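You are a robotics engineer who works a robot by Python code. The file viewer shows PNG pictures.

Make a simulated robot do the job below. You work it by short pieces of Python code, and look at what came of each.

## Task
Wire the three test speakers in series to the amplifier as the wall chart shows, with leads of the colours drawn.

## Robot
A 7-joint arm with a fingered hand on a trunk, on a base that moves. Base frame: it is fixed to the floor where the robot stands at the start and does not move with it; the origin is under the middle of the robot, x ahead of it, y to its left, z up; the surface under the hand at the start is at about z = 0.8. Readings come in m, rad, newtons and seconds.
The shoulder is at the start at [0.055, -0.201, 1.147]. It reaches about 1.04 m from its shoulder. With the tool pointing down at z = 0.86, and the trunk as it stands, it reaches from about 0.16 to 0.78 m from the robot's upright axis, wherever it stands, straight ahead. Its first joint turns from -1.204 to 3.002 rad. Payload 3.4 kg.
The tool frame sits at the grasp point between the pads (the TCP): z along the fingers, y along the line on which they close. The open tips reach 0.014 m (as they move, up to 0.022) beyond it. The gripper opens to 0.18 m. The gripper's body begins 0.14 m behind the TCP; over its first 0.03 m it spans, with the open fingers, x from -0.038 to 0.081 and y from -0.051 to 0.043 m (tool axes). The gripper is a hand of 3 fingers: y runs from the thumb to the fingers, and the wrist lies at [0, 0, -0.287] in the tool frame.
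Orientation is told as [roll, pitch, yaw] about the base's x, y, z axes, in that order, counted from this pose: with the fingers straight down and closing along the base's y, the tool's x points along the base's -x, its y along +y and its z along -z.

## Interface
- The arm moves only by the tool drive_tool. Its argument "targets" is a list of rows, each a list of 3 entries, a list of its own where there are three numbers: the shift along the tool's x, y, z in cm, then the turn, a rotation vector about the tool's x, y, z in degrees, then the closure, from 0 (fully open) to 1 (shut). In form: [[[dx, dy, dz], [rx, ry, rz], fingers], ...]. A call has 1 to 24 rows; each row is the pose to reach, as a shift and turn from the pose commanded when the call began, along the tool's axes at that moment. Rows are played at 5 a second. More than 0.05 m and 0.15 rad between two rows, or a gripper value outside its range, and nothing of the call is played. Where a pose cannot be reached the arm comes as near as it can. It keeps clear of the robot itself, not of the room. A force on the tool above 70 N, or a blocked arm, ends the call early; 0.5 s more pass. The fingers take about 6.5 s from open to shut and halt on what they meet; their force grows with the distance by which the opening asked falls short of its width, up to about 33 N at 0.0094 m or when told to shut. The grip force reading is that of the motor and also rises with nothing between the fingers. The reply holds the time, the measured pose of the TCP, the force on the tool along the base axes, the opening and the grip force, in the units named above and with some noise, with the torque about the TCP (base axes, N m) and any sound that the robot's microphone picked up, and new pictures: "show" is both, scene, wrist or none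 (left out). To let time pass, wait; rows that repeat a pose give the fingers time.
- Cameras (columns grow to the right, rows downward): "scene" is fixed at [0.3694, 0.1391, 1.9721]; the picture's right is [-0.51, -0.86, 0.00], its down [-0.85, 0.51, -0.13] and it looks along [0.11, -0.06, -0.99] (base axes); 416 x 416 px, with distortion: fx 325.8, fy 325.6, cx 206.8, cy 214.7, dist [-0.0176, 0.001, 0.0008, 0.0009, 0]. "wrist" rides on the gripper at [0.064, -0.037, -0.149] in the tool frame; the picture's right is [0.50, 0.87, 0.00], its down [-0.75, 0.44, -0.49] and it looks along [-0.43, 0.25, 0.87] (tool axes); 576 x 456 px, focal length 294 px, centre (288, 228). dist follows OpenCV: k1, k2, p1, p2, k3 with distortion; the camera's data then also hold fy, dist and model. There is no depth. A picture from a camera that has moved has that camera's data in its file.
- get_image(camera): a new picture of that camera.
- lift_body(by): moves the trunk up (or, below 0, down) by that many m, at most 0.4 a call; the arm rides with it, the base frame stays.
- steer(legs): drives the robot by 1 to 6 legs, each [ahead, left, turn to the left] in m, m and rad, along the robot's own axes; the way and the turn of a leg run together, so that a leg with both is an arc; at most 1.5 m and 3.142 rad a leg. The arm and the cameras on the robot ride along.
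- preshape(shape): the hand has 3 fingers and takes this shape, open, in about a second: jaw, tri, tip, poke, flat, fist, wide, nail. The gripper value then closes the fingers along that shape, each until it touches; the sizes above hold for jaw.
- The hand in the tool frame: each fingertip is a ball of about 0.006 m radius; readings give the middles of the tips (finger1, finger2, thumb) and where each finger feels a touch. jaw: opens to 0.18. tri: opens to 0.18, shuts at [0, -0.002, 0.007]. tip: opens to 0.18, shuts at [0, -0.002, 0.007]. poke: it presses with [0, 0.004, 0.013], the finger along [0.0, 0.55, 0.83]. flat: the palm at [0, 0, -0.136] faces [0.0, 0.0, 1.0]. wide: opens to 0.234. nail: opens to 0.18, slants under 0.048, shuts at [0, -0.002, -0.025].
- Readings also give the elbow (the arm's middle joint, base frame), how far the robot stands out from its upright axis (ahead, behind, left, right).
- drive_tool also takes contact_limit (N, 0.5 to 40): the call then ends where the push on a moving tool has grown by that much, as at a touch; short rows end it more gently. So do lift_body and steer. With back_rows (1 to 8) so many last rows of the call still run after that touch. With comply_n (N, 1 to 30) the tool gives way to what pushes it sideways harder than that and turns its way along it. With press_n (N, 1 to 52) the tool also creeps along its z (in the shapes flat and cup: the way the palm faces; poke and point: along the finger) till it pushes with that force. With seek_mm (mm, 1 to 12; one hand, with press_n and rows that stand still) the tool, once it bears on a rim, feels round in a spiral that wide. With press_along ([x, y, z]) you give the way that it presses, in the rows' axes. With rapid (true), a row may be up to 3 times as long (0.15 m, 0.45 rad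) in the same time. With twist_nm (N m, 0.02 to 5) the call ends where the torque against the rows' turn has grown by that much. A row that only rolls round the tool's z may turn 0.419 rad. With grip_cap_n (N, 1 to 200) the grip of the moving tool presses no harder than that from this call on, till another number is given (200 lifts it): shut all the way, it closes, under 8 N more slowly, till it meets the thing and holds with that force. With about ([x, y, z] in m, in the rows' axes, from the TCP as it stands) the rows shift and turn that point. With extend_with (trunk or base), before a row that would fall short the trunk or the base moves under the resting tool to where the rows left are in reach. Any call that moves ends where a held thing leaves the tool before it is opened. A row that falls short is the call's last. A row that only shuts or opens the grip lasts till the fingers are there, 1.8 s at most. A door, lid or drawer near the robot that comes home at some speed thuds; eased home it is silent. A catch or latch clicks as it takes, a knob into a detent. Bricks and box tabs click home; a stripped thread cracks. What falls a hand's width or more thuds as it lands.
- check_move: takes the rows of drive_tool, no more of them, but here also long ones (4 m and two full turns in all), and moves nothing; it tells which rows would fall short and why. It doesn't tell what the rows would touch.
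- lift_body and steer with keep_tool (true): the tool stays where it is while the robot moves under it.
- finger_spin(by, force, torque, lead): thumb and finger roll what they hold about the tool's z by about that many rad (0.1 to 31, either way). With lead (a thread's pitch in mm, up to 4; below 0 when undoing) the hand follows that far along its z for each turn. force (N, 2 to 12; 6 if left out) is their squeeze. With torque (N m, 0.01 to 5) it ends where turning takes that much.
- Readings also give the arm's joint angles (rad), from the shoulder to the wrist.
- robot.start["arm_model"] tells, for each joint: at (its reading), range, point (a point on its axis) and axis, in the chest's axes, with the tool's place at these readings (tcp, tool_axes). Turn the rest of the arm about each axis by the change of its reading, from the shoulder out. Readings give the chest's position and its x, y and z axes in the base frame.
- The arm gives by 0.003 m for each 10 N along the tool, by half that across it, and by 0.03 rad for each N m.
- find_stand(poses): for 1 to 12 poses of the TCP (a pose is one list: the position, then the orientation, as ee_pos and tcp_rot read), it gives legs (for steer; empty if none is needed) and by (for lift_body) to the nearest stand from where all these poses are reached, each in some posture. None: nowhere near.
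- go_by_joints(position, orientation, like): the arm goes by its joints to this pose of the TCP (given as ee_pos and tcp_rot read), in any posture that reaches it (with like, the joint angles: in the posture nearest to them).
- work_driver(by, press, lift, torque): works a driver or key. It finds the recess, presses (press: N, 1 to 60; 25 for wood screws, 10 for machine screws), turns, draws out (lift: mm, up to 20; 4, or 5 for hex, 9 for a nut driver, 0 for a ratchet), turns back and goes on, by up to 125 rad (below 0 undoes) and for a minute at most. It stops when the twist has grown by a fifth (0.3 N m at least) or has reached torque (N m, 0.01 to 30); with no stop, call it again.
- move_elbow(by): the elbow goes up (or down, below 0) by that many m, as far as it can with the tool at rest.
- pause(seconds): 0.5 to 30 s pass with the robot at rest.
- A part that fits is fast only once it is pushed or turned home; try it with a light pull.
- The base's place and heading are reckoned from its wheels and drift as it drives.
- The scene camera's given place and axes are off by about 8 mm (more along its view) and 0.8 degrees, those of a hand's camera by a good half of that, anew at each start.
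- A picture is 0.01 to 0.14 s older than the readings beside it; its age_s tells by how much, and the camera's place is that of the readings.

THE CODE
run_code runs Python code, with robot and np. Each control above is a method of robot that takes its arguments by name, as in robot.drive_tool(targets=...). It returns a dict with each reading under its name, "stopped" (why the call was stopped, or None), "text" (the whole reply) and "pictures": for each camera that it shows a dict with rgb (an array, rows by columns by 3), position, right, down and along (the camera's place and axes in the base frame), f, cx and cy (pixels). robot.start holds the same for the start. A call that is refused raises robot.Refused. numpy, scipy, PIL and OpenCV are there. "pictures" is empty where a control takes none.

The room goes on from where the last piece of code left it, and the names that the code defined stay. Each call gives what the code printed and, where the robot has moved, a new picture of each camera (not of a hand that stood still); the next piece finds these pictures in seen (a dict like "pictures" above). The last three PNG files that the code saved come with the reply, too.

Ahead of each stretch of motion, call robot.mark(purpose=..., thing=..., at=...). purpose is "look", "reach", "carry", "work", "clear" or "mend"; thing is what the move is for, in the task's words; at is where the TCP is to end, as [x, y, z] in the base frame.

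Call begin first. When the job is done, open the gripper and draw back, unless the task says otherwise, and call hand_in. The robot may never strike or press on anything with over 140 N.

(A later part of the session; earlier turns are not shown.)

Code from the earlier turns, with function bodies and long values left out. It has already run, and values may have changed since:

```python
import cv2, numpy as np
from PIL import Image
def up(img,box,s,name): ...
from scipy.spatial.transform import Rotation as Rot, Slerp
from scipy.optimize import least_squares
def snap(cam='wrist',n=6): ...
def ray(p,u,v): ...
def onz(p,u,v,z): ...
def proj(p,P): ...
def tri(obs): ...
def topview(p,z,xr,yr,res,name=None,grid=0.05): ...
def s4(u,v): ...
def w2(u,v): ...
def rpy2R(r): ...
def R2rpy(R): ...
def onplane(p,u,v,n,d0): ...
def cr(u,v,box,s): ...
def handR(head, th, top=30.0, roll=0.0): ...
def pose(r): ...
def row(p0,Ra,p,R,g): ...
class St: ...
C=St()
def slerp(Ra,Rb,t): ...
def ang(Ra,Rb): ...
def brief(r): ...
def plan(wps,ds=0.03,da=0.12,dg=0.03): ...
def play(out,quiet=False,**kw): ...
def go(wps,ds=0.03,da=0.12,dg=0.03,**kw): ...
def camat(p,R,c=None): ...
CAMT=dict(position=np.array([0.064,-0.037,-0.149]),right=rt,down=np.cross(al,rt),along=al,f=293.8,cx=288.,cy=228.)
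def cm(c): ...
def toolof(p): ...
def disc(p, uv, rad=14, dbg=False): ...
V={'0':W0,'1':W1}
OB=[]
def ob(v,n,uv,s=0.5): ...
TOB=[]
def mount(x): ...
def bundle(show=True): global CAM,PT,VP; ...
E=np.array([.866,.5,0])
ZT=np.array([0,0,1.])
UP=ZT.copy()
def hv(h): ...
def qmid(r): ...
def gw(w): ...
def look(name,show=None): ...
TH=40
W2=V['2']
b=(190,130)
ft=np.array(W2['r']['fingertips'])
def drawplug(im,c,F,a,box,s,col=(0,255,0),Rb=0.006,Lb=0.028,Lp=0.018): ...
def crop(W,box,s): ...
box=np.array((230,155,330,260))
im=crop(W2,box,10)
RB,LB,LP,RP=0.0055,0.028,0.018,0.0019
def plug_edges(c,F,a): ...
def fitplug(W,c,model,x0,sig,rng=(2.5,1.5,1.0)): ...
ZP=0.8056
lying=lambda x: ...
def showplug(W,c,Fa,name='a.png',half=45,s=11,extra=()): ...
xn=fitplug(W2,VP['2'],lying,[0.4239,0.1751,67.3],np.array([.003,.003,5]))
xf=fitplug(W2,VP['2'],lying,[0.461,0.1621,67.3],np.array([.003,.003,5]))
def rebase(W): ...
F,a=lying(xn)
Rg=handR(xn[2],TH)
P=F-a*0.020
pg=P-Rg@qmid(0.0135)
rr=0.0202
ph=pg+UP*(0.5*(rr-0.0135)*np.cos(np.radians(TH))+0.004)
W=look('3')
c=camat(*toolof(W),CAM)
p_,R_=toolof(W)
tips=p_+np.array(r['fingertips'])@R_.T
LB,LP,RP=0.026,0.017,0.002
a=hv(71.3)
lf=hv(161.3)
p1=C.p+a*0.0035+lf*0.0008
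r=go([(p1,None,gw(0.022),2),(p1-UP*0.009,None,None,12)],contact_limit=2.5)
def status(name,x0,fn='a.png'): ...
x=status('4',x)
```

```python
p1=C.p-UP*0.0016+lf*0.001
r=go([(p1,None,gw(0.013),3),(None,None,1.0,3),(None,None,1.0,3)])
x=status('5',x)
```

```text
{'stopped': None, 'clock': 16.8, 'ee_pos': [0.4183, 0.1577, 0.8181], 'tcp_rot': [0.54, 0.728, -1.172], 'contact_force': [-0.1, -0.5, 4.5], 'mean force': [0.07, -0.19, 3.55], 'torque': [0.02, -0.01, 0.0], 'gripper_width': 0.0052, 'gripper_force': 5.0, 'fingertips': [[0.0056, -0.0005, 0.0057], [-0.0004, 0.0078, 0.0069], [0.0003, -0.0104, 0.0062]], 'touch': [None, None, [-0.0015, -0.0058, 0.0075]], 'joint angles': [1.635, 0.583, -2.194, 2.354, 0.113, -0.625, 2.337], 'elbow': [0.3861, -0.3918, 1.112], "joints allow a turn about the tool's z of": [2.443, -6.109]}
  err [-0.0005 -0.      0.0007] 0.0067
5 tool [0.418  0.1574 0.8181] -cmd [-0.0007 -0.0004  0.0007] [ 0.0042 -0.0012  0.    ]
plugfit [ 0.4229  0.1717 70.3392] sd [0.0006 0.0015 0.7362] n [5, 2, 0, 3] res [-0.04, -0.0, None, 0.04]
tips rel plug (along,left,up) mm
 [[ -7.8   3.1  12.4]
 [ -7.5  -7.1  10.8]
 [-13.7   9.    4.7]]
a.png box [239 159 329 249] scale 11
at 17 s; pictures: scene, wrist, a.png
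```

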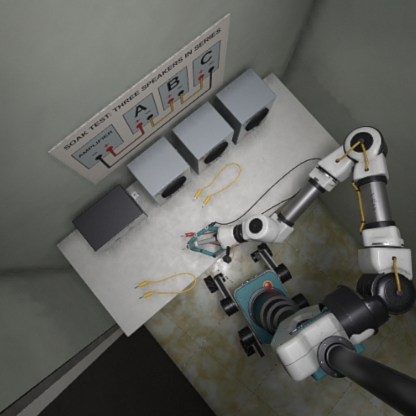

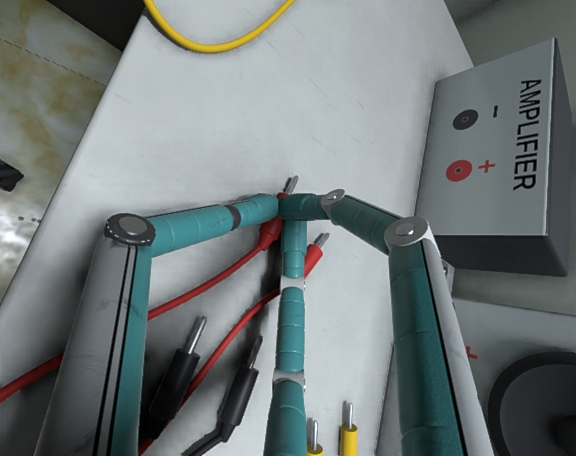

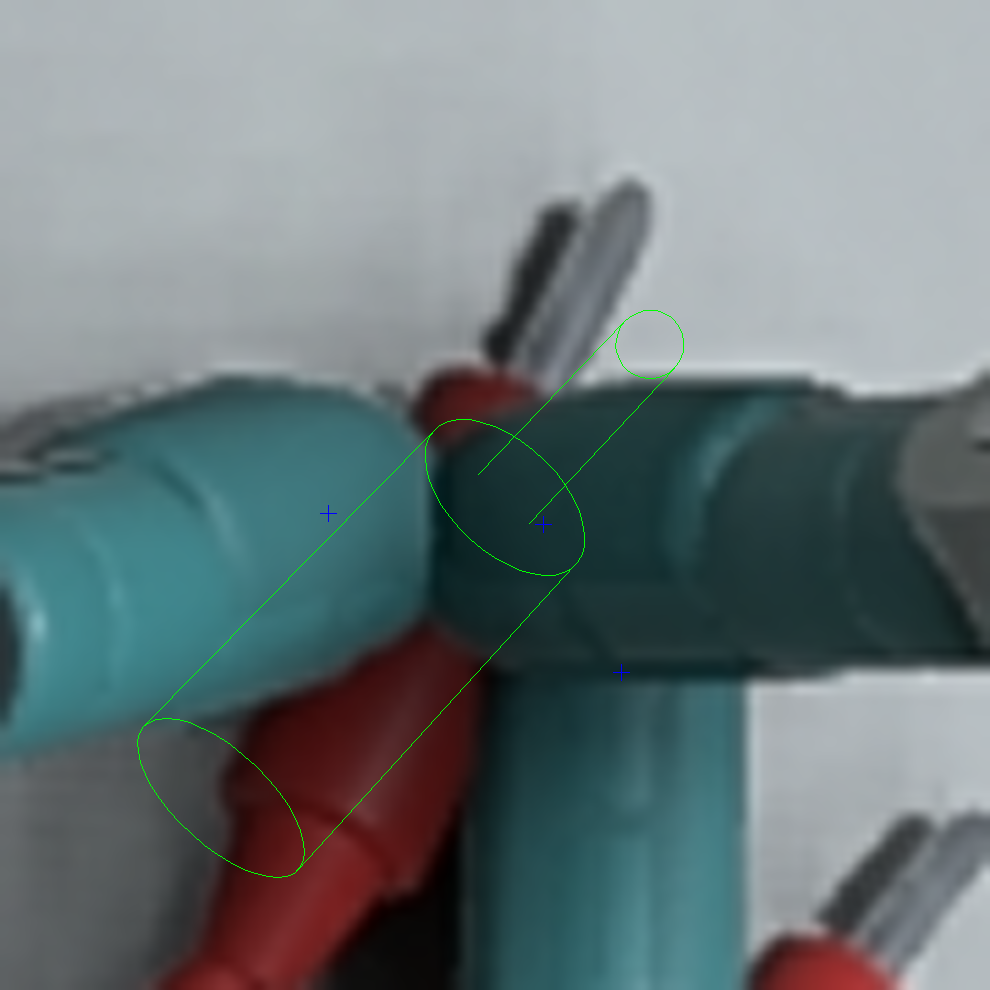

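```python
W=V['5']; c=camat(*toolof(W),CAM)
def free(x): return np.array(x[:3]),hv(x[3])*np.cos(np.radians(x[4]))+UP*np.sin(np.radians(x[4]))
b=(239,159)
t=onz(c,*cr(620,215,b,11),ZP); q=onz(c,*cr(320,835,b,11),ZP); d=t-q; print(t,q,np.linalg.norm(d),np.degrees(np.arctan2(d[1],d[0])))
F=t-d/np.linalg.norm(d)*0.015
xx=fitplug(W,c,free,[*F,np.degrees(np.arctan2(d[1],d[0])),0],np.array([.004,.004,.004,10,10]))
p_,R_=toolof(W); tips=p_+np.array(C.last['fingertips'])@R_.T
F,a=free(xx); print(((tips-F)@np.stack([a,np.cross(UP,a),UP],1)*1000).round(1))
showplug(W,c,[free(xx)],extra=tips,half=55,s=9)
print(r['text'])
up(W['rgb'],(90,130,480,456),3,'b.png')
S=snap('scene',10); up(S['rgb'],(170,205,260,280),10,'c.png')
```

```text
[0.4223 0.191  0.8056] [0.4209 0.1487 0.8056] 0.042309004031538845 88.03782240176119
plugfit [ 0.4194  0.1738  0.8089 87.7355  0.6319] sd [0.0016 0.0014 0.0023 0.6728 1.2172] n [3, 12, 5, 3] res [-0.13, -0.07, -0.0, 0.04]
[[ -8.4   1.7   9.1]
 [-11.1  -8.1   7.5]
 [-12.3   9.1   1.5]]
a.png box [230 142 340 252] scale 9
clock: 16.8
ee_pos: [0.4183, 0.1577, 0.8181]
tcp_rot: [0.54, 0.728, -1.172]
contact_force: [-0.1, -0.5, 4.5]
mean force: [0.07, -0.19, 3.55]
torque: [0.02, -0.01, 0.0]
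gripper_width: 0.0052
gripper_force: 5.0
shape: jaw
fingertips: [[0.0056, -0.0005, 0.0057], [-0.0004, 0.0078, 0.0069], [0.0003, -0.0104, 0.0062]]
touch: [-, -, [-0.0015, -0.0058, 0.0075]]
joint angles: [1.635, 0.583, -2.194, 2.354, 0.113, -0.625, 2.337]
elbow: [0.3861, -0.3918, 1.112]
joints allow a turn about the tool's z of: [2.443, -6.109]
trunk travel left (down, up): [-0.256, 0.287]
robot x, y, heading: [-0.0016, -0.0013, -0.001]
stands out: [0.47, 0.255, 0.235, 0.477]
chest position: [0.0384, -0.004, 1.1495]
chest axes: [[0.9928, 0.0004, -0.1197], [0.0, 1.0, 0.0035], [0.1197, -0.0035, 0.9928]]
at 17 s; pictures: a.png, b.png, c.png
```

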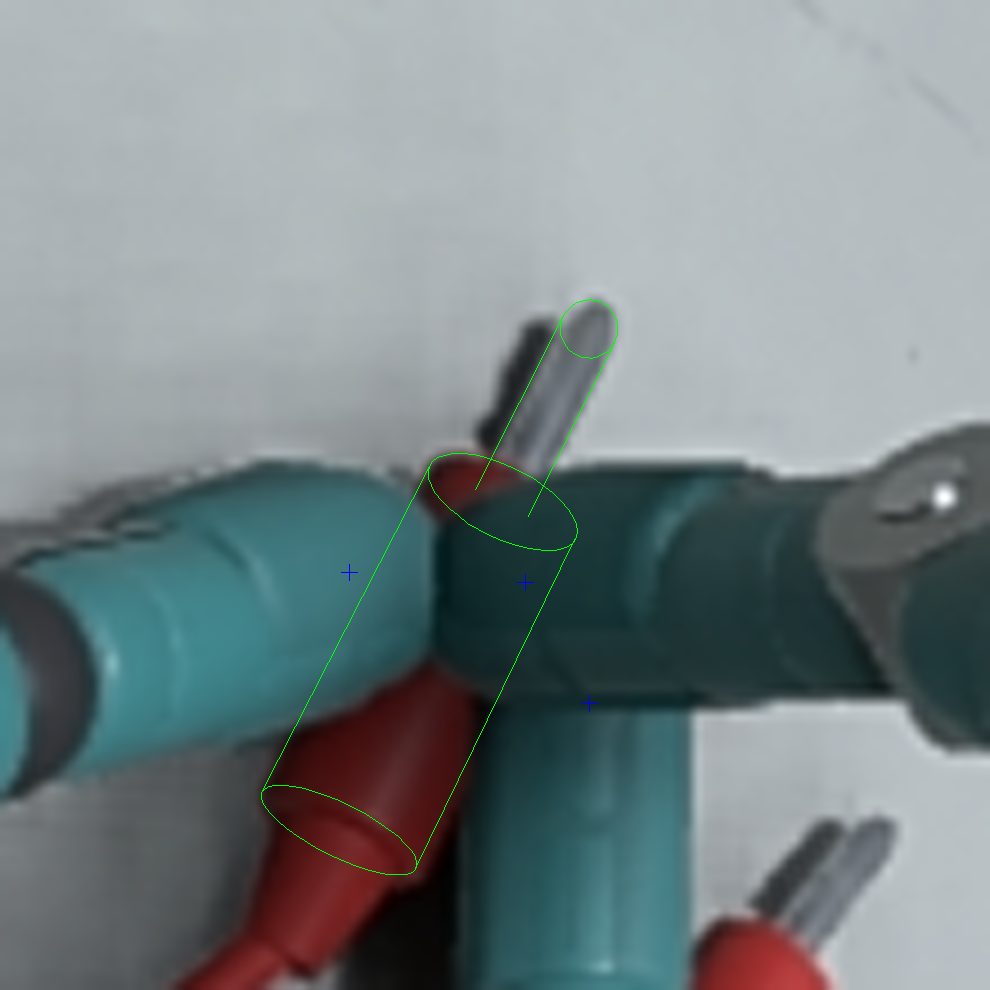

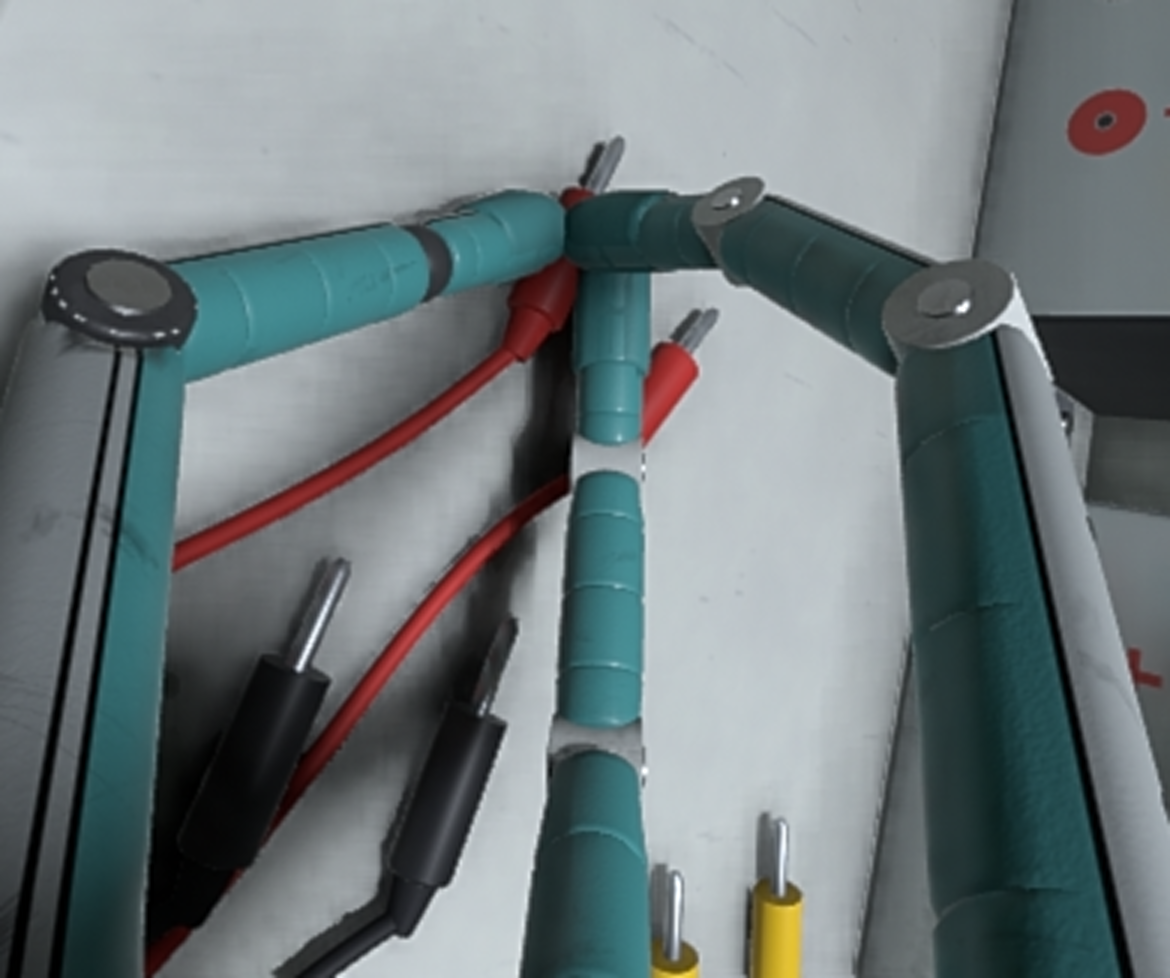

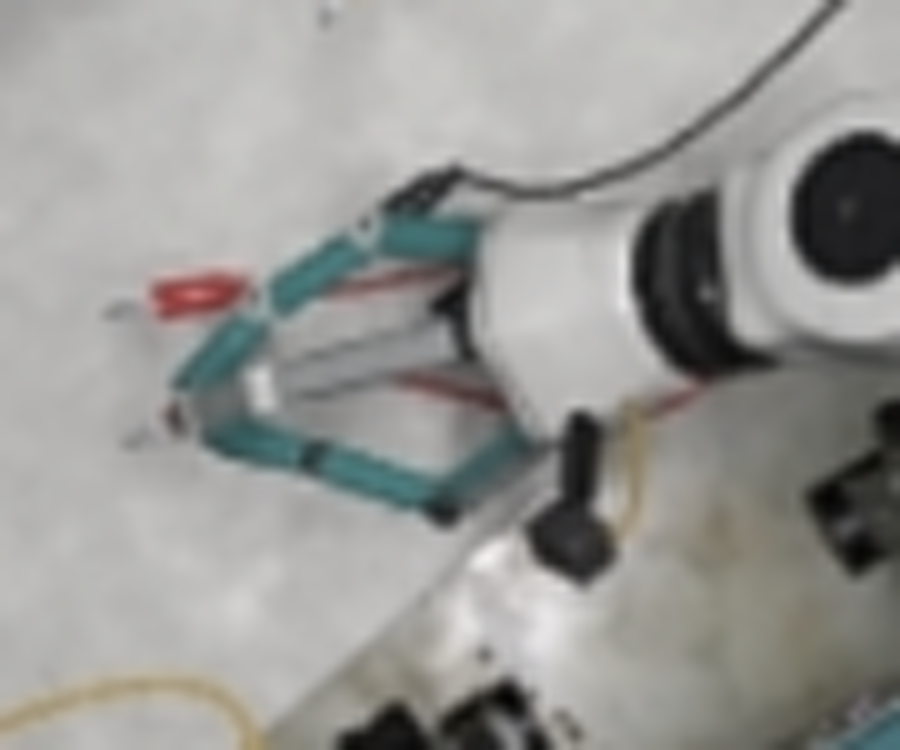

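```python
robot.mark(purpose='mend',thing='red lead, first plug',at=[0.421,0.158,0.818])
Rg=handR(76,TH)@handR(xn[2],TH).T@C.R
p1=C.p+np.array([0.002,0.0,0.003])
r=go([(p1,Rg,gw(0.024),5),(None,None,None,1)],grip_cap_n=6)
x=status('6',[0.4215,0.176,88])
```

```text
{'stopped': None, 'clock': 18.8, 'ee_pos': [0.4194, 0.1587, 0.8211], 'tcp_rot': [0.542, 0.728, -1.082], 'contact_force': [-0.5, 0.0, 0.2], 'torque': [0.03, -0.02, 0.0], 'gripper_width': 0.0264, 'gripper_force': 0.0, 'fingertips': [[0.0156, 0.0091, 0.0071], [-0.0146, 0.009, 0.007], [0.0001, -0.0193, 0.0073]], 'joint angles': [1.686, 0.592, -2.218, 2.323, 0.157, -0.496, 2.267], 'elbow': [0.3831, -0.3984, 1.1288], "joints allow a turn about the tool's z of": [2.443, -6.283]}
  err [-0.0014  0.001   0.0007] 0.0075
6 tool [0.4199 0.1564 0.82  ] -cmd [-0.0008 -0.0013 -0.0004] [ 0.0061 -0.003  -0.0009]
plugfit [ 0.4227  0.1745 88.9339] sd [0.0001 0.0002 0.4368] n [15, 7, 4, 2] res [-0.13, -0.04, -0.02, -0.01]
tips rel plug (along,left,up) mm
 [[ -1.5  -1.5  23.8]
 [-21.3 -12.3   3.7]
 [-14.8  18.9   2.4]]
a.png box [239 154 329 244] scale 11
at 19 s; pictures: scene, wrist, a.png
```

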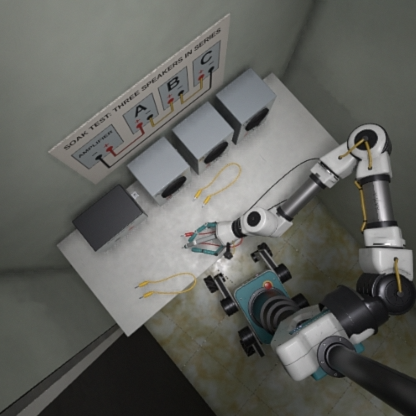

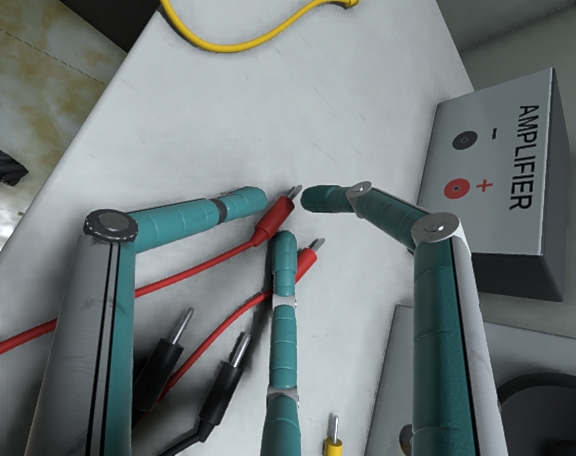

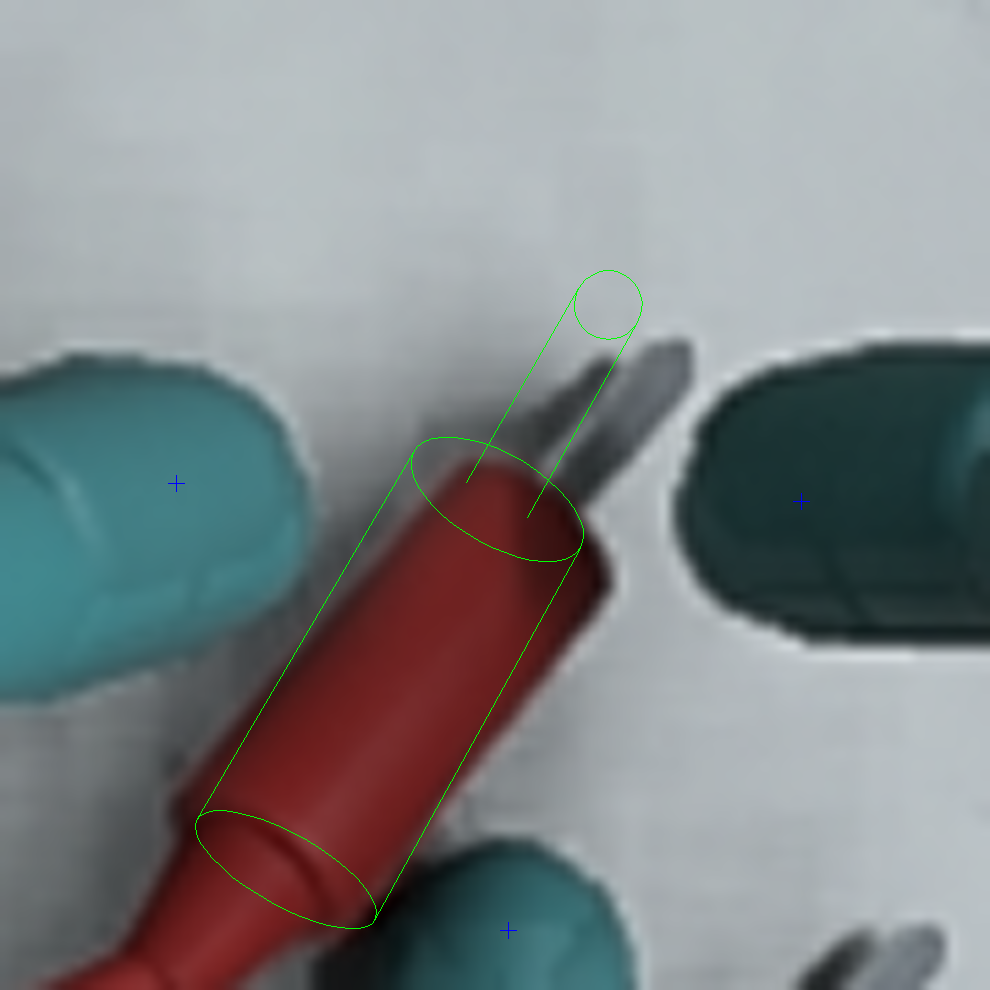

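```python
def init_lying(c,box,s,tip,rear,z=None):
    z=z or ZP
    t=onz(c,*cr(*tip,box,s),z); q=onz(c,*cr(*rear,box,s),z); d=t-q; F=t-d/np.linalg.norm(d)*(LP-RP)
    return [F[0],F[1],np.degrees(np.arctan2(d[1],d[0]))]
W=V['6']; c=camat(*toolof(W),CAM)
x=fitplug(W,c,lying,init_lying(c,(239,154),11,(665,368),(265,870)),np.array([.003,.003,5]))
F,a=lying(x); p_,R_=toolof(W); mid=p_+R_@qmid(0.0135)
tgt=F-a*0.017; d=tgt-mid; print(d); d[2]=0
Rg=handR(x[2],TH)@R_.T@C.R
zc=0.8073-mid[2]; print(zc)
r=go([(C.p+d+UP*(zc+0.0015),Rg,gw(0.019),3),(C.p+d+UP*(zc-0.0005),Rg,gw(0.019),2),(C.p+d+UP*(zc-0.0015),Rg,gw(0.011),2),(None,None,None,3)])
x=status('7',x)
```

```text
plugfit [ 0.4256  0.1743 78.6119] sd [0.0001 0.0001 0.2474] n [22, 12, 9, 3] res [-0.42, 0.1, 0.0, -0.19]
[ 0.0021  0.0002 -0.0048]
-0.0030598580928887786
{'stopped': None, 'clock': 21.6, 'ee_pos': [0.4229, 0.1583, 0.8156], 'tcp_rot': [0.538, 0.719, -1.037], 'contact_force': [-0.2, -0.5, 2.6], 'mean force': [-0.6, -0.43, 2.17], 'torque': [-0.03, -0.01, -0.02], 'gripper_width': 0.0141, 'gripper_force': 6.2, 'fingertips': [[0.0052, 0.0029, 0.0051], [-0.0094, 0.0074, 0.0065], [0.0005, -0.012, 0.0053]], 'touch': [[0.0032, 0.0011, 0.0099], [-0.008, 0.0036, 0.007], [-0.0033, -0.0089, 0.0078]], 'joint angles': [1.716, 0.583, -2.241, 2.292, 0.187, -0.426, 2.227], 'elbow': [0.3915, -0.3924, 1.1342], "joints allow a turn about the tool's z of": [2.443, -6.283]}
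  err [ 0.0001  0.0004 -0.0002] 0.0064
7 tool [0.4226 0.1575 0.816 ] -cmd [-0.0002 -0.0004  0.0001] [ 0.0032 -0.0048  0.0003]
plugfit [ 0.4268  0.1757 78.8713] sd [0.0001 0.0001 0.5111] n [3, 10, 5, 2] res [-0.06, 0.04, 0.01, -0.14]
tips rel plug (along,left,up) mm
 [[-10.9   0.6  11.6]
 [-16.6 -10.6   2.8]
 [-18.2  11.2   2.7]]
a.png box [245 156 335 246] scale 11
at 22 s; pictures: scene, wrist, a.png
```

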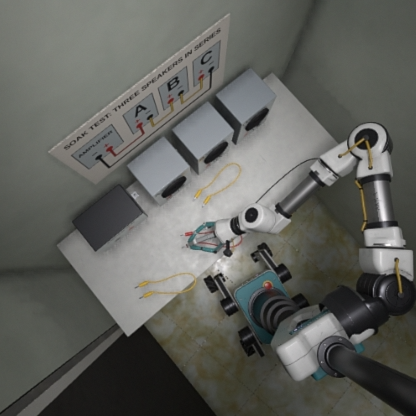

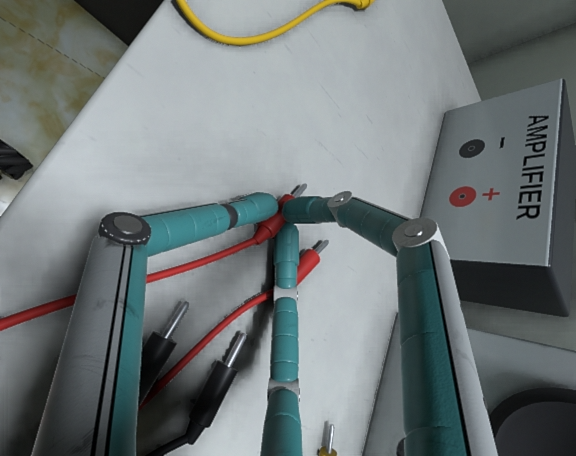

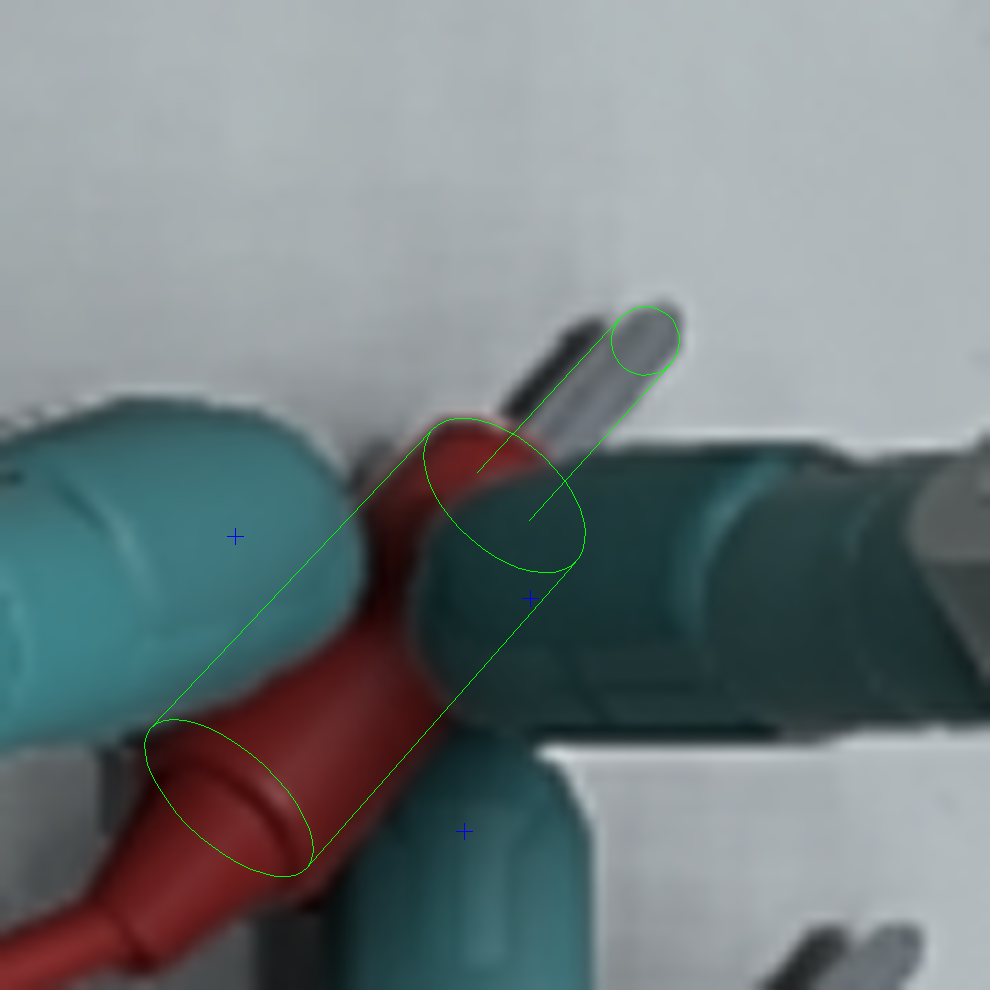

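```python
W=V['7']; p_,R_=toolof(W); F,a=lying(x)
Ft,at=R_.T@(F-p_),R_.T@a
RT=np.cross(ZT,E)   # tool direction to the right when finger1 is up
def inhand(x): # front-centre (E, right, z), pitch toward E, yaw to right
    F=x[0]*E+x[1]*RT+x[2]*ZT; p,y=np.radians(x[3]),np.radians(x[4])
    return F,(ZT*np.cos(p)+E*np.sin(p))*np.cos(y)+RT*np.sin(y)
def tohand(Ft,at): return np.array([Ft@E,Ft@RT,Ft@ZT,np.degrees(np.arctan2(at@E,at@ZT)),np.degrees(np.arcsin(at@RT))])
h0=tohand(Ft,at); print(h0)
robot.mark(purpose='carry',thing='red lead, first plug to amplifier +',at=[0.555,0.306,0.85])
r=go([(C.p+UP*0.024,None,None,5)])
W=look('8'); showplug(W,CAM,[inhand(h0)],extra=r['fingertips'])
```

```text
[ 0.0041  0.0005  0.021  40.1497 -0.1941]
{'stopped': None, 'clock': 23.2, 'ee_pos': [0.4223, 0.1579, 0.8378], 'tcp_rot': [0.539, 0.718, -1.039], 'contact_force': [-0.2, -0.3, -0.2], 'torque': [-0.01, 0.02, 0.0], 'gripper_width': 0.0133, 'gripper_force': 2.7, 'fingertips': [[0.007, 0.0039, 0.0058], [-0.0108, 0.0061, 0.0066], [-0.0003, -0.0119, 0.0072]], 'touch': [None, [-0.009, 0.0011, 0.008], [-0.0035, -0.0087, 0.0073]], 'joint angles': [1.777, 0.583, -2.238, 2.328, 0.239, -0.431, 2.229], 'elbow': [0.3908, -0.3945, 1.1551], "joints allow a turn about the tool's z of": [2.443, -6.283]}
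  err [-0.0005 -0.     -0.002 ] 0.0082
8 tool [0.4215 0.1589 0.839 ] -cmd [-0.0014  0.001  -0.0008] [ 0.0012 -0.0044  0.0015]
a.png box [245 156 335 246] scale 11
at 23 s; pictures: scene, wrist, a.png
```

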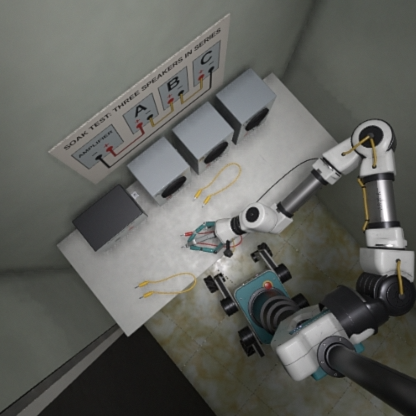

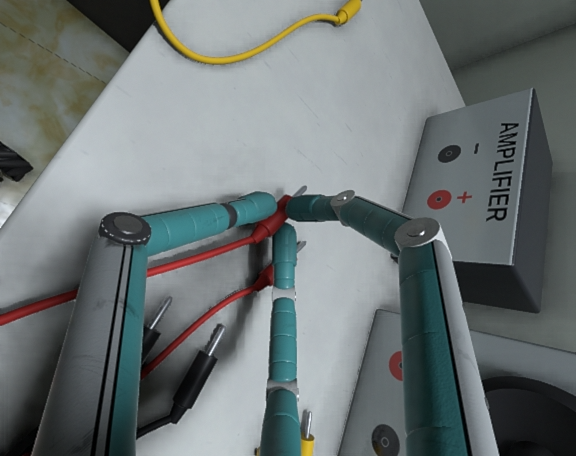

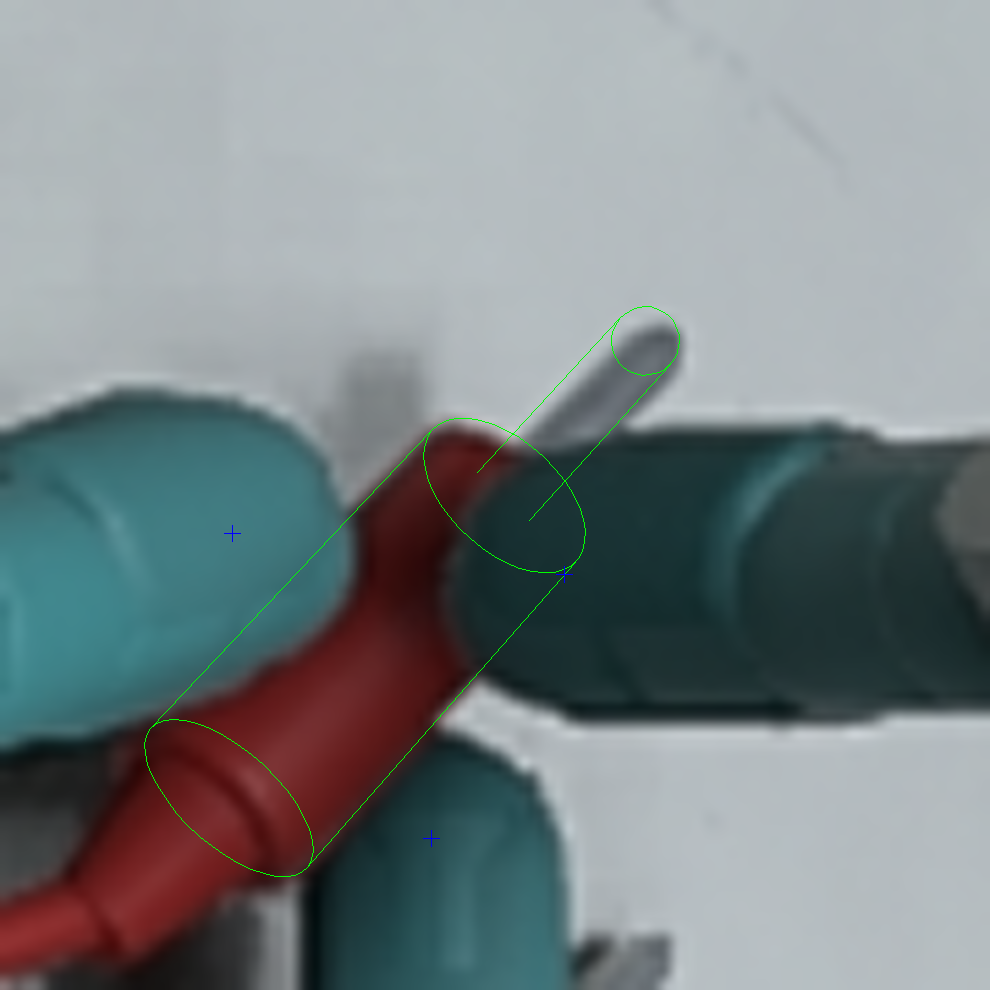

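```python
def rect(W,c,F,a,res=0.00006,top=False):
    w=F-c['position']; u=np.cross(a,w); u/=np.linalg.norm(u)
    s=np.arange(-0.045,0.023,res); t=np.arange(-0.009,0.009,res)
    P=F+s[None,:,None]*a+t[:,None,None]*u
    uv=proj(c,P).astype(np.float32); im=cv2.remap(W['rgb'],uv[...,0],uv[...,1],cv2.INTER_CUBIC)
    im=(255*(im/255.)**0.7).astype(np.uint8)
    for k in range(-45,23):
        x=int((k/1000+0.045)/res); cv2.line(im,(x,0),(x,14 if k%5==0 else 6),(0,0,255),1)
        if k%5==0: cv2.putText(im,str(k),(x+2,26),0,.4,(0,0,255),1)
    for k in (-5.5,-2,0,2,5.5):
        y=int((k/1000+0.009)/res); im[y,::8]=(0,255,0)
    print('angle to sight',np.degrees(np.arccos(a@w/np.linalg.norm(w))).round(1))
    return im
for v in '345678':
    c=camat(*toolof(V[v]),CAM)
    for n in ('M+','M-'): ob(v,n,disc(V[v],proj(c,PT[n]),19),0.2)
ob('8','A-',disc(V['8'],(385,439),22,True),0.4)
SP,SR=0.0008,0.002
bundle()
ims=[]
for v,x0 in (('3',[0.4234,0.1728,71.3]),('4',[0.4236,0.173,72]),('6',[0.4256,0.1743,78.6])):
    c0=camat(*toolof(V[v]),CAM); F=onz(VP[v],*proj(c0,lying(x0)[0]),ZP)
    xx=fitplug(V[v],VP[v],lying,[F[0],F[1],x0[2]],np.array([.003,.003,5])); ims.append(rect(V[v],VP[v],*lying(xx)))
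h=fitplug(V['8'],CAM,inhand,h0+[0,0.0005,0,0,2],np.array([.001,.001,.001,4,3]))
ims.append(rect(V['8'],CAM,*inhand(h)))
Image.fromarray(np.vstack(ims)).save('a.png')
```

```text
disc [384.9091 441.5163] 27.0 36.0 54
mount [ 0.0047  0.0007  0.0022 -0.0022 -0.0022 -0.0043  0.0002] sd [0.0013 0.0008 0.0025 0.0034 0.0026 0.0057 0.002 ] rms 0.22
{'0': array([ 0.0003,  0.0002,  0.0001,  0.0003, -0.0007,  0.0001]), '1': array([-0.0002, -0.0001, -0.0002, -0.0005,  0.0003,  0.0007]), '2': array([-0.0002, -0.0007, -0.001 , -0.0013,  0.001 , -0.0003]), '3': array([ 0.    ,  0.0001,  0.0005,  0.0006, -0.0004,  0.0001]), '4': array([-0.0002,  0.0004,  0.0002,  0.0001, -0.0002,  0.0006]), '5': array([-0.    ,  0.0002,  0.0001,  0.0002, -0.0001,  0.0001]), '6': array([-0.0002,  0.0006,  0.0005,  0.0007, -0.0004,  0.0006]), '7': array([ 0.0001, -0.0001, -0.    , -0.0003,  0.    , -0.    ]), '8': array([ 0.0005, -0.0006, -0.0003,  0.0001,  0.0004, -0.0015])}
A+ [0.6057 0.1425 0.8373]
A- [0.6159 0.0835 0.8372]
B+ [ 0.637  -0.0351  0.836 ]
M+ [0.5769 0.3094 0.838 ]
M- [0.5668 0.3684 0.8381]
abl [0.6015 0.1866 0.7983]
bf_f [0.4491 0.0779 0.801 ]
bf_t [0.4476 0.0963 0.8028]
mbr [0.5919 0.2433 0.7982]
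mtbr [0.7148 0.2638 0.9049]
mtr [0.5891 0.2427 0.9069]
rf_f [0.4613 0.1619 0.808 ]
rf_t [0.4685 0.1783 0.804 ]
rn_f [0.4241 0.1749 0.8076]
rn_t [0.4311 0.1918 0.804 ]
yf_t [0.3939 0.4061 0.804 ]
yn_t [0.3543 0.4087 0.806 ]
plugfit [ 0.4238  0.1733 71.5284] sd [0.0001 0.0001 0.2257] n [25, 12, 9, 3] res [-0.26, -0.06, 0.0, -0.16]
angle to sight 55.8
plugfit [ 0.4236  0.1736 72.9724] sd [0.0001 0.0001 0.2366] n [18, 12, 9, 3] res [-0.25, -0.01, 0.01, -0.06]
angle to sight 56.6
plugfit [ 0.4258  0.1753 78.7094] sd [0.0001 0.0001 0.2792] n [24, 12, 9, 3] res [-0.56, 0.06, 0.02, -0.28]
angle to sight 57.0
plugfit [ 0.004   0.0007  0.0202 40.5897  2.0686] sd [0.0002 0.0005 0.0012 0.9496 0.5339] n [7, 8, 4, 3] res [-0.37, 0.25, 0.04, -0.02]
angle to sight 55.2
at 23 s; pictures: a.png
```

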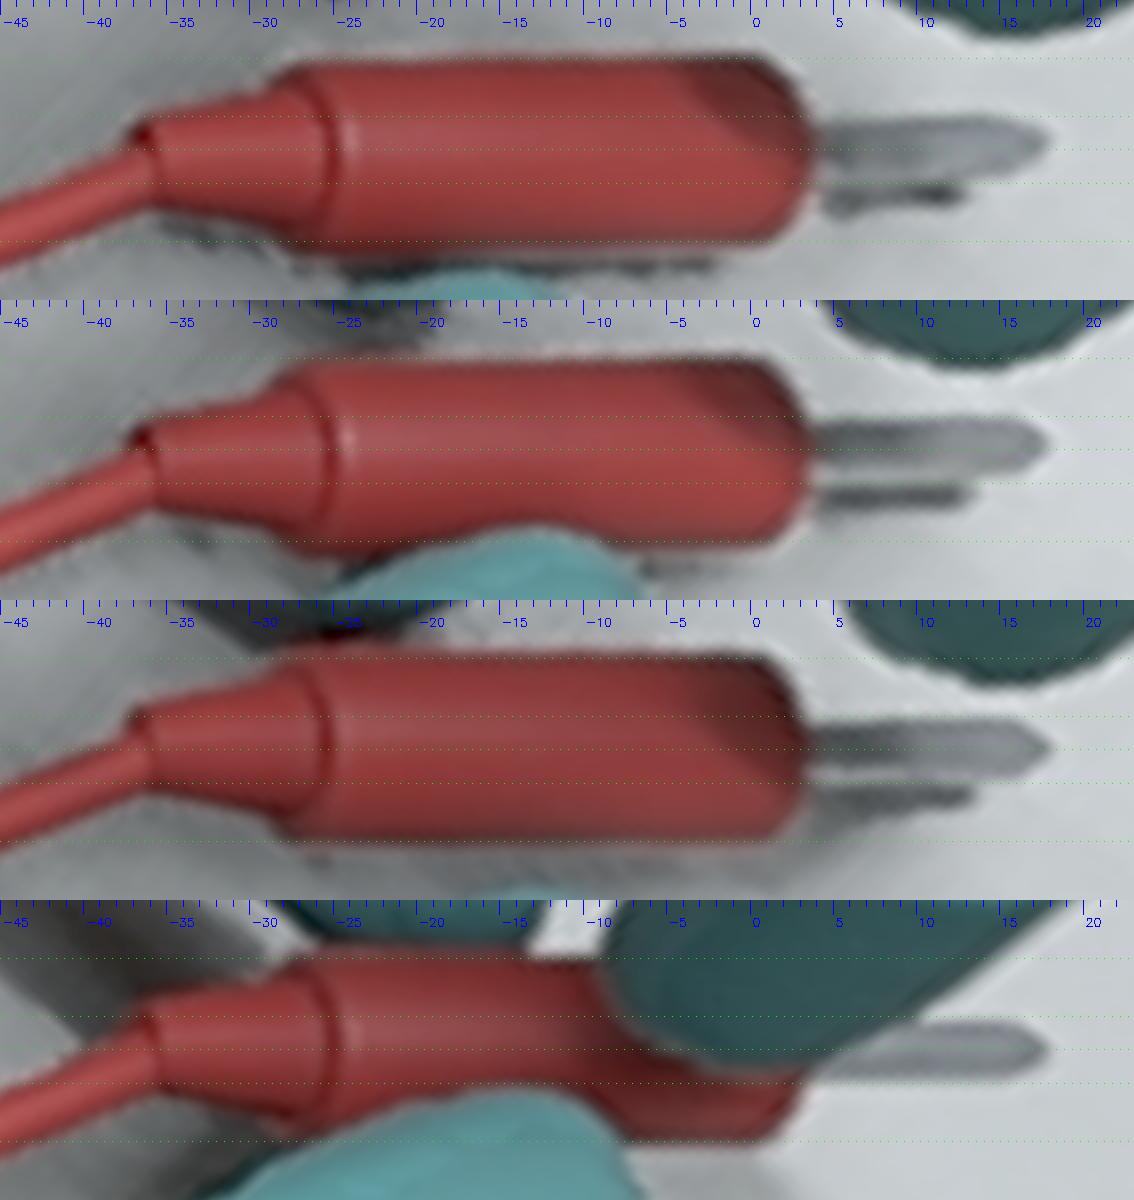

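```python
RB=0.0057; TIP=0.0177
HN=9.7; N=hv(HN); LF=hv(HN+90); FB=np.stack([N,LF,UP],1)
def align(u,v):
    w=np.cross(u,v); s=np.linalg.norm(w)
    return Rot.from_rotvec(w/s*np.arctan2(s,u@v)).as_matrix() if s>1e-9 else np.eye(3)
def plugpose(h,S,gap):
    Ft,at=inhand(h); R=handR(HN,h[3]); R=align(R@at,N)@R
    return S-N*gap-R@(Ft+at*TIP),R
def bez(ctrl,R1,g1,n,rot=(0,1),grip=(0,1)):
    from math import comb
    P=[C.p]+[np.array(q,float) for q in ctrl]; m=len(P)-1; out=[]; g1=C.g if g1 is None else g1
    for i in range(1,n+1):
        u=i/n; t=0.5*u+0.5*(3*u*u-2*u**3)
        p=sum(comb(m,k)*t**k*(1-t)**(m-k)*P[k] for k in range(m+1))
        tr=np.clip((u-rot[0])/(rot[1]-rot[0]),0,1); tr=0.7*tr+0.3*(3*tr*tr-2*tr**3); tg=np.clip((u-grip[0])/(grip[1]-grip[0]),0,1)
        out.append((p,slerp(C.R,R1,tr),C.g+(g1-C.g)*tg))
    return out
def vtool(v):
    R=cm(VP[v])@cm(CAM).T; return VP[v]['position']-R@CAM['position'],R
print([ (v,(vtool(v)[0]-V[v]['cmd'][0]).round(4)) for v in '45678'])
p1,R1=plugpose(h,PT['M+'],0.012)
out=bez([C.p+[0.01,0.04,0.02],p1-N*0.04+UP*0.005,p1],R1,None,16)
print(robot.check_move(targets=[row(C.p,C.R,*o) for o in out])['text'])
robot.mark(purpose='carry',thing='red lead, first plug to amplifier +',at=list(p1))
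r=play(out)
W=look('9'); showplug(W,CAM,[inhand(h)],extra=r['fingertips'],half=55,s=9)
```

```text
[('4', array([-0.0007, -0.0008, -0.0009])), ('5', array([-0.0008, -0.0002,  0.0008])), ('6', array([-0.0011, -0.0007,  0.0001])), ('7', array([-0.0001, -0.0005,  0.0001])), ('8', array([-0.0008,  0.0004, -0.0012]))]
every row is in reach
fingertips at the last pose, as now bent (base frame): [[0.54, 0.303, 0.851], [0.533, 0.291, 0.839], [0.529, 0.311, 0.839]]
{'stopped': None, 'clock': 26.8, 'ee_pos': [0.5296, 0.3009, 0.848], 'tcp_rot': [0.526, 0.722, -2.21], 'contact_force': [-0.1, -0.4, -0.3], 'torque': [-0.01, -0.01, -0.01], 'gripper_width': 0.0137, 'gripper_force': 3.3, 'fingertips': [[0.007, 0.0039, 0.0058], [-0.0098, 0.0072, 0.0065], [-0.0003, -0.0119, 0.0072]], 'touch': [None, [-0.0078, 0.0017, 0.0071], [-0.0018, -0.0083, 0.0075]], 'joint angles': [1.3, -0.194, -1.745, 1.778, 0.328, -1.738, 2.78], 'elbow': [0.3957, -0.0948, 1.0019], "joints allow a turn about the tool's z of": [1.047, -6.283]}
  err [-0.0004 -0.0005 -0.0001] 0.005
9 tool [0.5297 0.3016 0.8493] -cmd [-0.0003  0.0002  0.0012] [ 0.0031 -0.0018 -0.0007]
a.png box [235 147 345 257] scale 9
at 27 s; pictures: scene, wrist, a.png
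```

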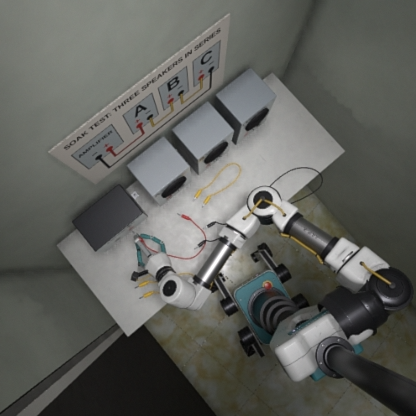

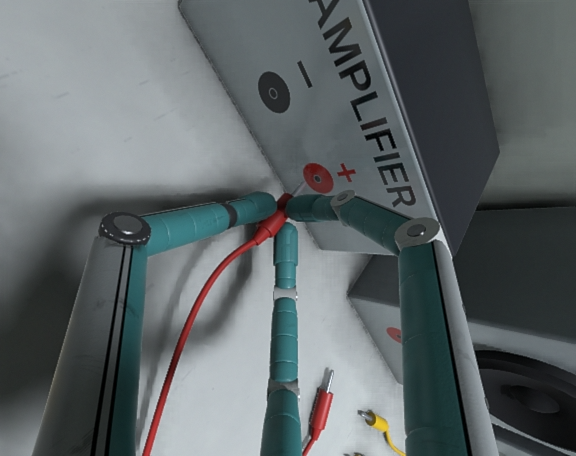

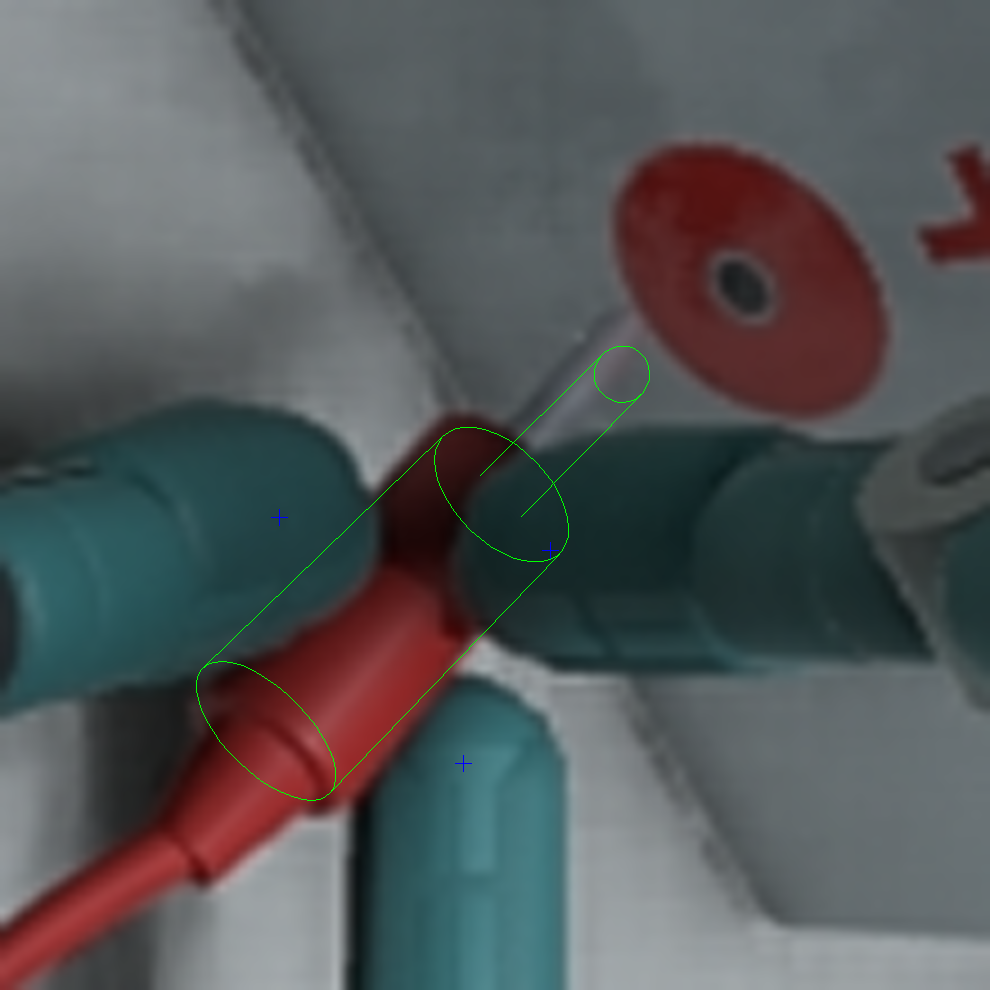

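```python
def rectface(W,c,S,half=0.02,res=0.0001):
    t=np.arange(-half,half+res/2,res); P=S-t[None,:,None]*LF-t[:,None,None]*UP
    uv=proj(c,P).astype(np.float32); return cv2.remap(W['rgb'].astype(np.float32),uv[...,0],uv[...,1],cv2.INTER_CUBIC)
def socket(W,c,S,Rr=0.0122,verbose=True):
    # centre of the ring, fitted as a circle on the face; gives pixel and point on the face
    S=np.array(S,float); im=W['rgb'].astype(np.float32)
    for rg in (0.004,0.002,0.001):
        A=np.linspace(0,2*np.pi,90,endpoint=False); s=np.arange(Rr-rg-.001,Rr+rg+.001,0.00005); rows=[]
        for t in A:
            uv=proj(c,S+s[:,None]*(np.cos(t)*LF+np.sin(t)*UP)).astype(np.float32); v=cv2.remap(im,uv[None,:,0],uv[None,:,1],cv2.INTER_CUBIC)[0]
            if ((v[:,1]>1.35*v[:,0]+3)&(v[:,2]>1.35*v[:,0]+3)).any(): continue
            g=cv2.GaussianBlur(np.gradient(v@np.array([.3,.59,.11]))[:,None],(1,15),3)[:,0]; g[np.abs(s-Rr)>rg]=0; i=g.argmax()
            if abs(s[i]-Rr)<rg-1e-4: rows.append((np.cos(t),np.sin(t),s[i]))
        rows=np.array(rows)
        so=least_squares(lambda x:np.append((rows[:,0]*x[0]+rows[:,1]*x[1]+x[2]-rows[:,2])/1e-4,(x[2]-Rr)/2e-4),[0,0,Rr],loss='cauchy',x_scale=1e-4)
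        S=S+so.x[0]*LF+so.x[1]*UP
    if verbose: print('socket R %.4f n %d med %.2f mm'%(so.x[2],len(rows),np.median(np.abs(so.fun))*.1))
    return proj(c,S),S
W=V['9']; c=camat(*toolof(W),CAM)
for n in ('M+','M-'):
    uv,S=socket(W,c,PT[n]); print(n,uv,(S-PT[n])@FB); ob('9',n,uv,0.15)
for i,(v,n,uv,s) in enumerate(OB):
    if n[-1] in '+-' and v not in '019': OB[i]=(v,n,socket(V[v],VP[v],PT[n],verbose=False)[0],0.2)
bundle()
h=fitplug(W,CAM,inhand,h+[0,-0.0006,0,0,-2],np.array([.001,.001,.001,4,3]))
Image.fromarray(rect(W,CAM,*inhand(h))).save('a.png')
Image.fromarray(np.clip(np.hstack([rectface(W,VP['9'],PT[n],res=0.00007) for n in ('M-','M+')])*1.6,0,255).astype(np.uint8)).save('b.png')
```

```text
socket R 0.0120 n 88 med 0.07 mm
M+ [317.5473 178.2917] [-0.     -0.0019  0.0015]
socket R 0.0120 n 90 med 0.03 mm
M- [273.4445  92.8827] [-0.     -0.0019  0.0015]
mount [ 0.0054  0.      0.0003 -0.0023 -0.0017 -0.0018 -0.0005] sd [0.001  0.0007 0.0018 0.0031 0.0024 0.0047 0.002 ] rms 0.22
{'0': array([ 0.0003, -0.    ,  0.0001, -0.0001, -0.0006, -0.0001]), '1': array([-0.0003, -0.0002, -0.0002, -0.0008,  0.0004,  0.0006]), '2': array([-0.0003, -0.0008, -0.0008, -0.0016,  0.0006, -0.0006]), '3': array([ 0.0001,  0.0001,  0.0006,  0.0005, -0.0006,  0.0001]), '4': array([-0.0001,  0.0003,  0.0004,  0.0002, -0.0004,  0.0005]), '5': array([ 0.0001,  0.0002,  0.0003,  0.0003, -0.0003, -0.    ]), '6': array([-0.0002,  0.0006,  0.0007,  0.0008, -0.0006,  0.0007]), '7': array([ 0.0001, -0.0001,  0.0001, -0.0002, -0.0002,  0.0001]), '8': array([ 0.0007, -0.0004, -0.0003,  0.0007,  0.0005, -0.0014]), '9': array([-0.0002,  0.0003, -0.001 ,  0.0004,  0.0003, -0.0003])}
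A+ [0.6047 0.1413 0.8386]
A- [0.6148 0.0821 0.8383]
B+ [ 0.6356 -0.0366  0.8371]
M+ [0.5761 0.3083 0.8396]
M- [0.5663 0.3675 0.8397]
abl [0.6004 0.1853 0.8   ]
bf_f [0.4478 0.0769 0.8022]
bf_t [0.4463 0.0953 0.8042]
mbr [0.591  0.2422 0.7996]
mtbr [0.7142 0.2623 0.9064]
mtr [0.588  0.2414 0.9088]
rf_f [0.4602 0.1609 0.8093]
rf_t [0.4674 0.1773 0.8056]
rn_f [0.4229 0.1741 0.8089]
rn_t [0.43   0.1909 0.8056]
yf_t [0.3931 0.4056 0.8057]
yn_t [0.3535 0.4083 0.8077]
plugfit [ 0.0049 -0.0002  0.02   45.6154 -1.9407] sd [0.0002 0.0004 0.001  1.0402 0.7443] n [3, 4, 4, 3] res [-0.41, 0.07, -0.02, -0.03]
angle to sight 61.1
at 27 s; pictures: a.png, b.png
```

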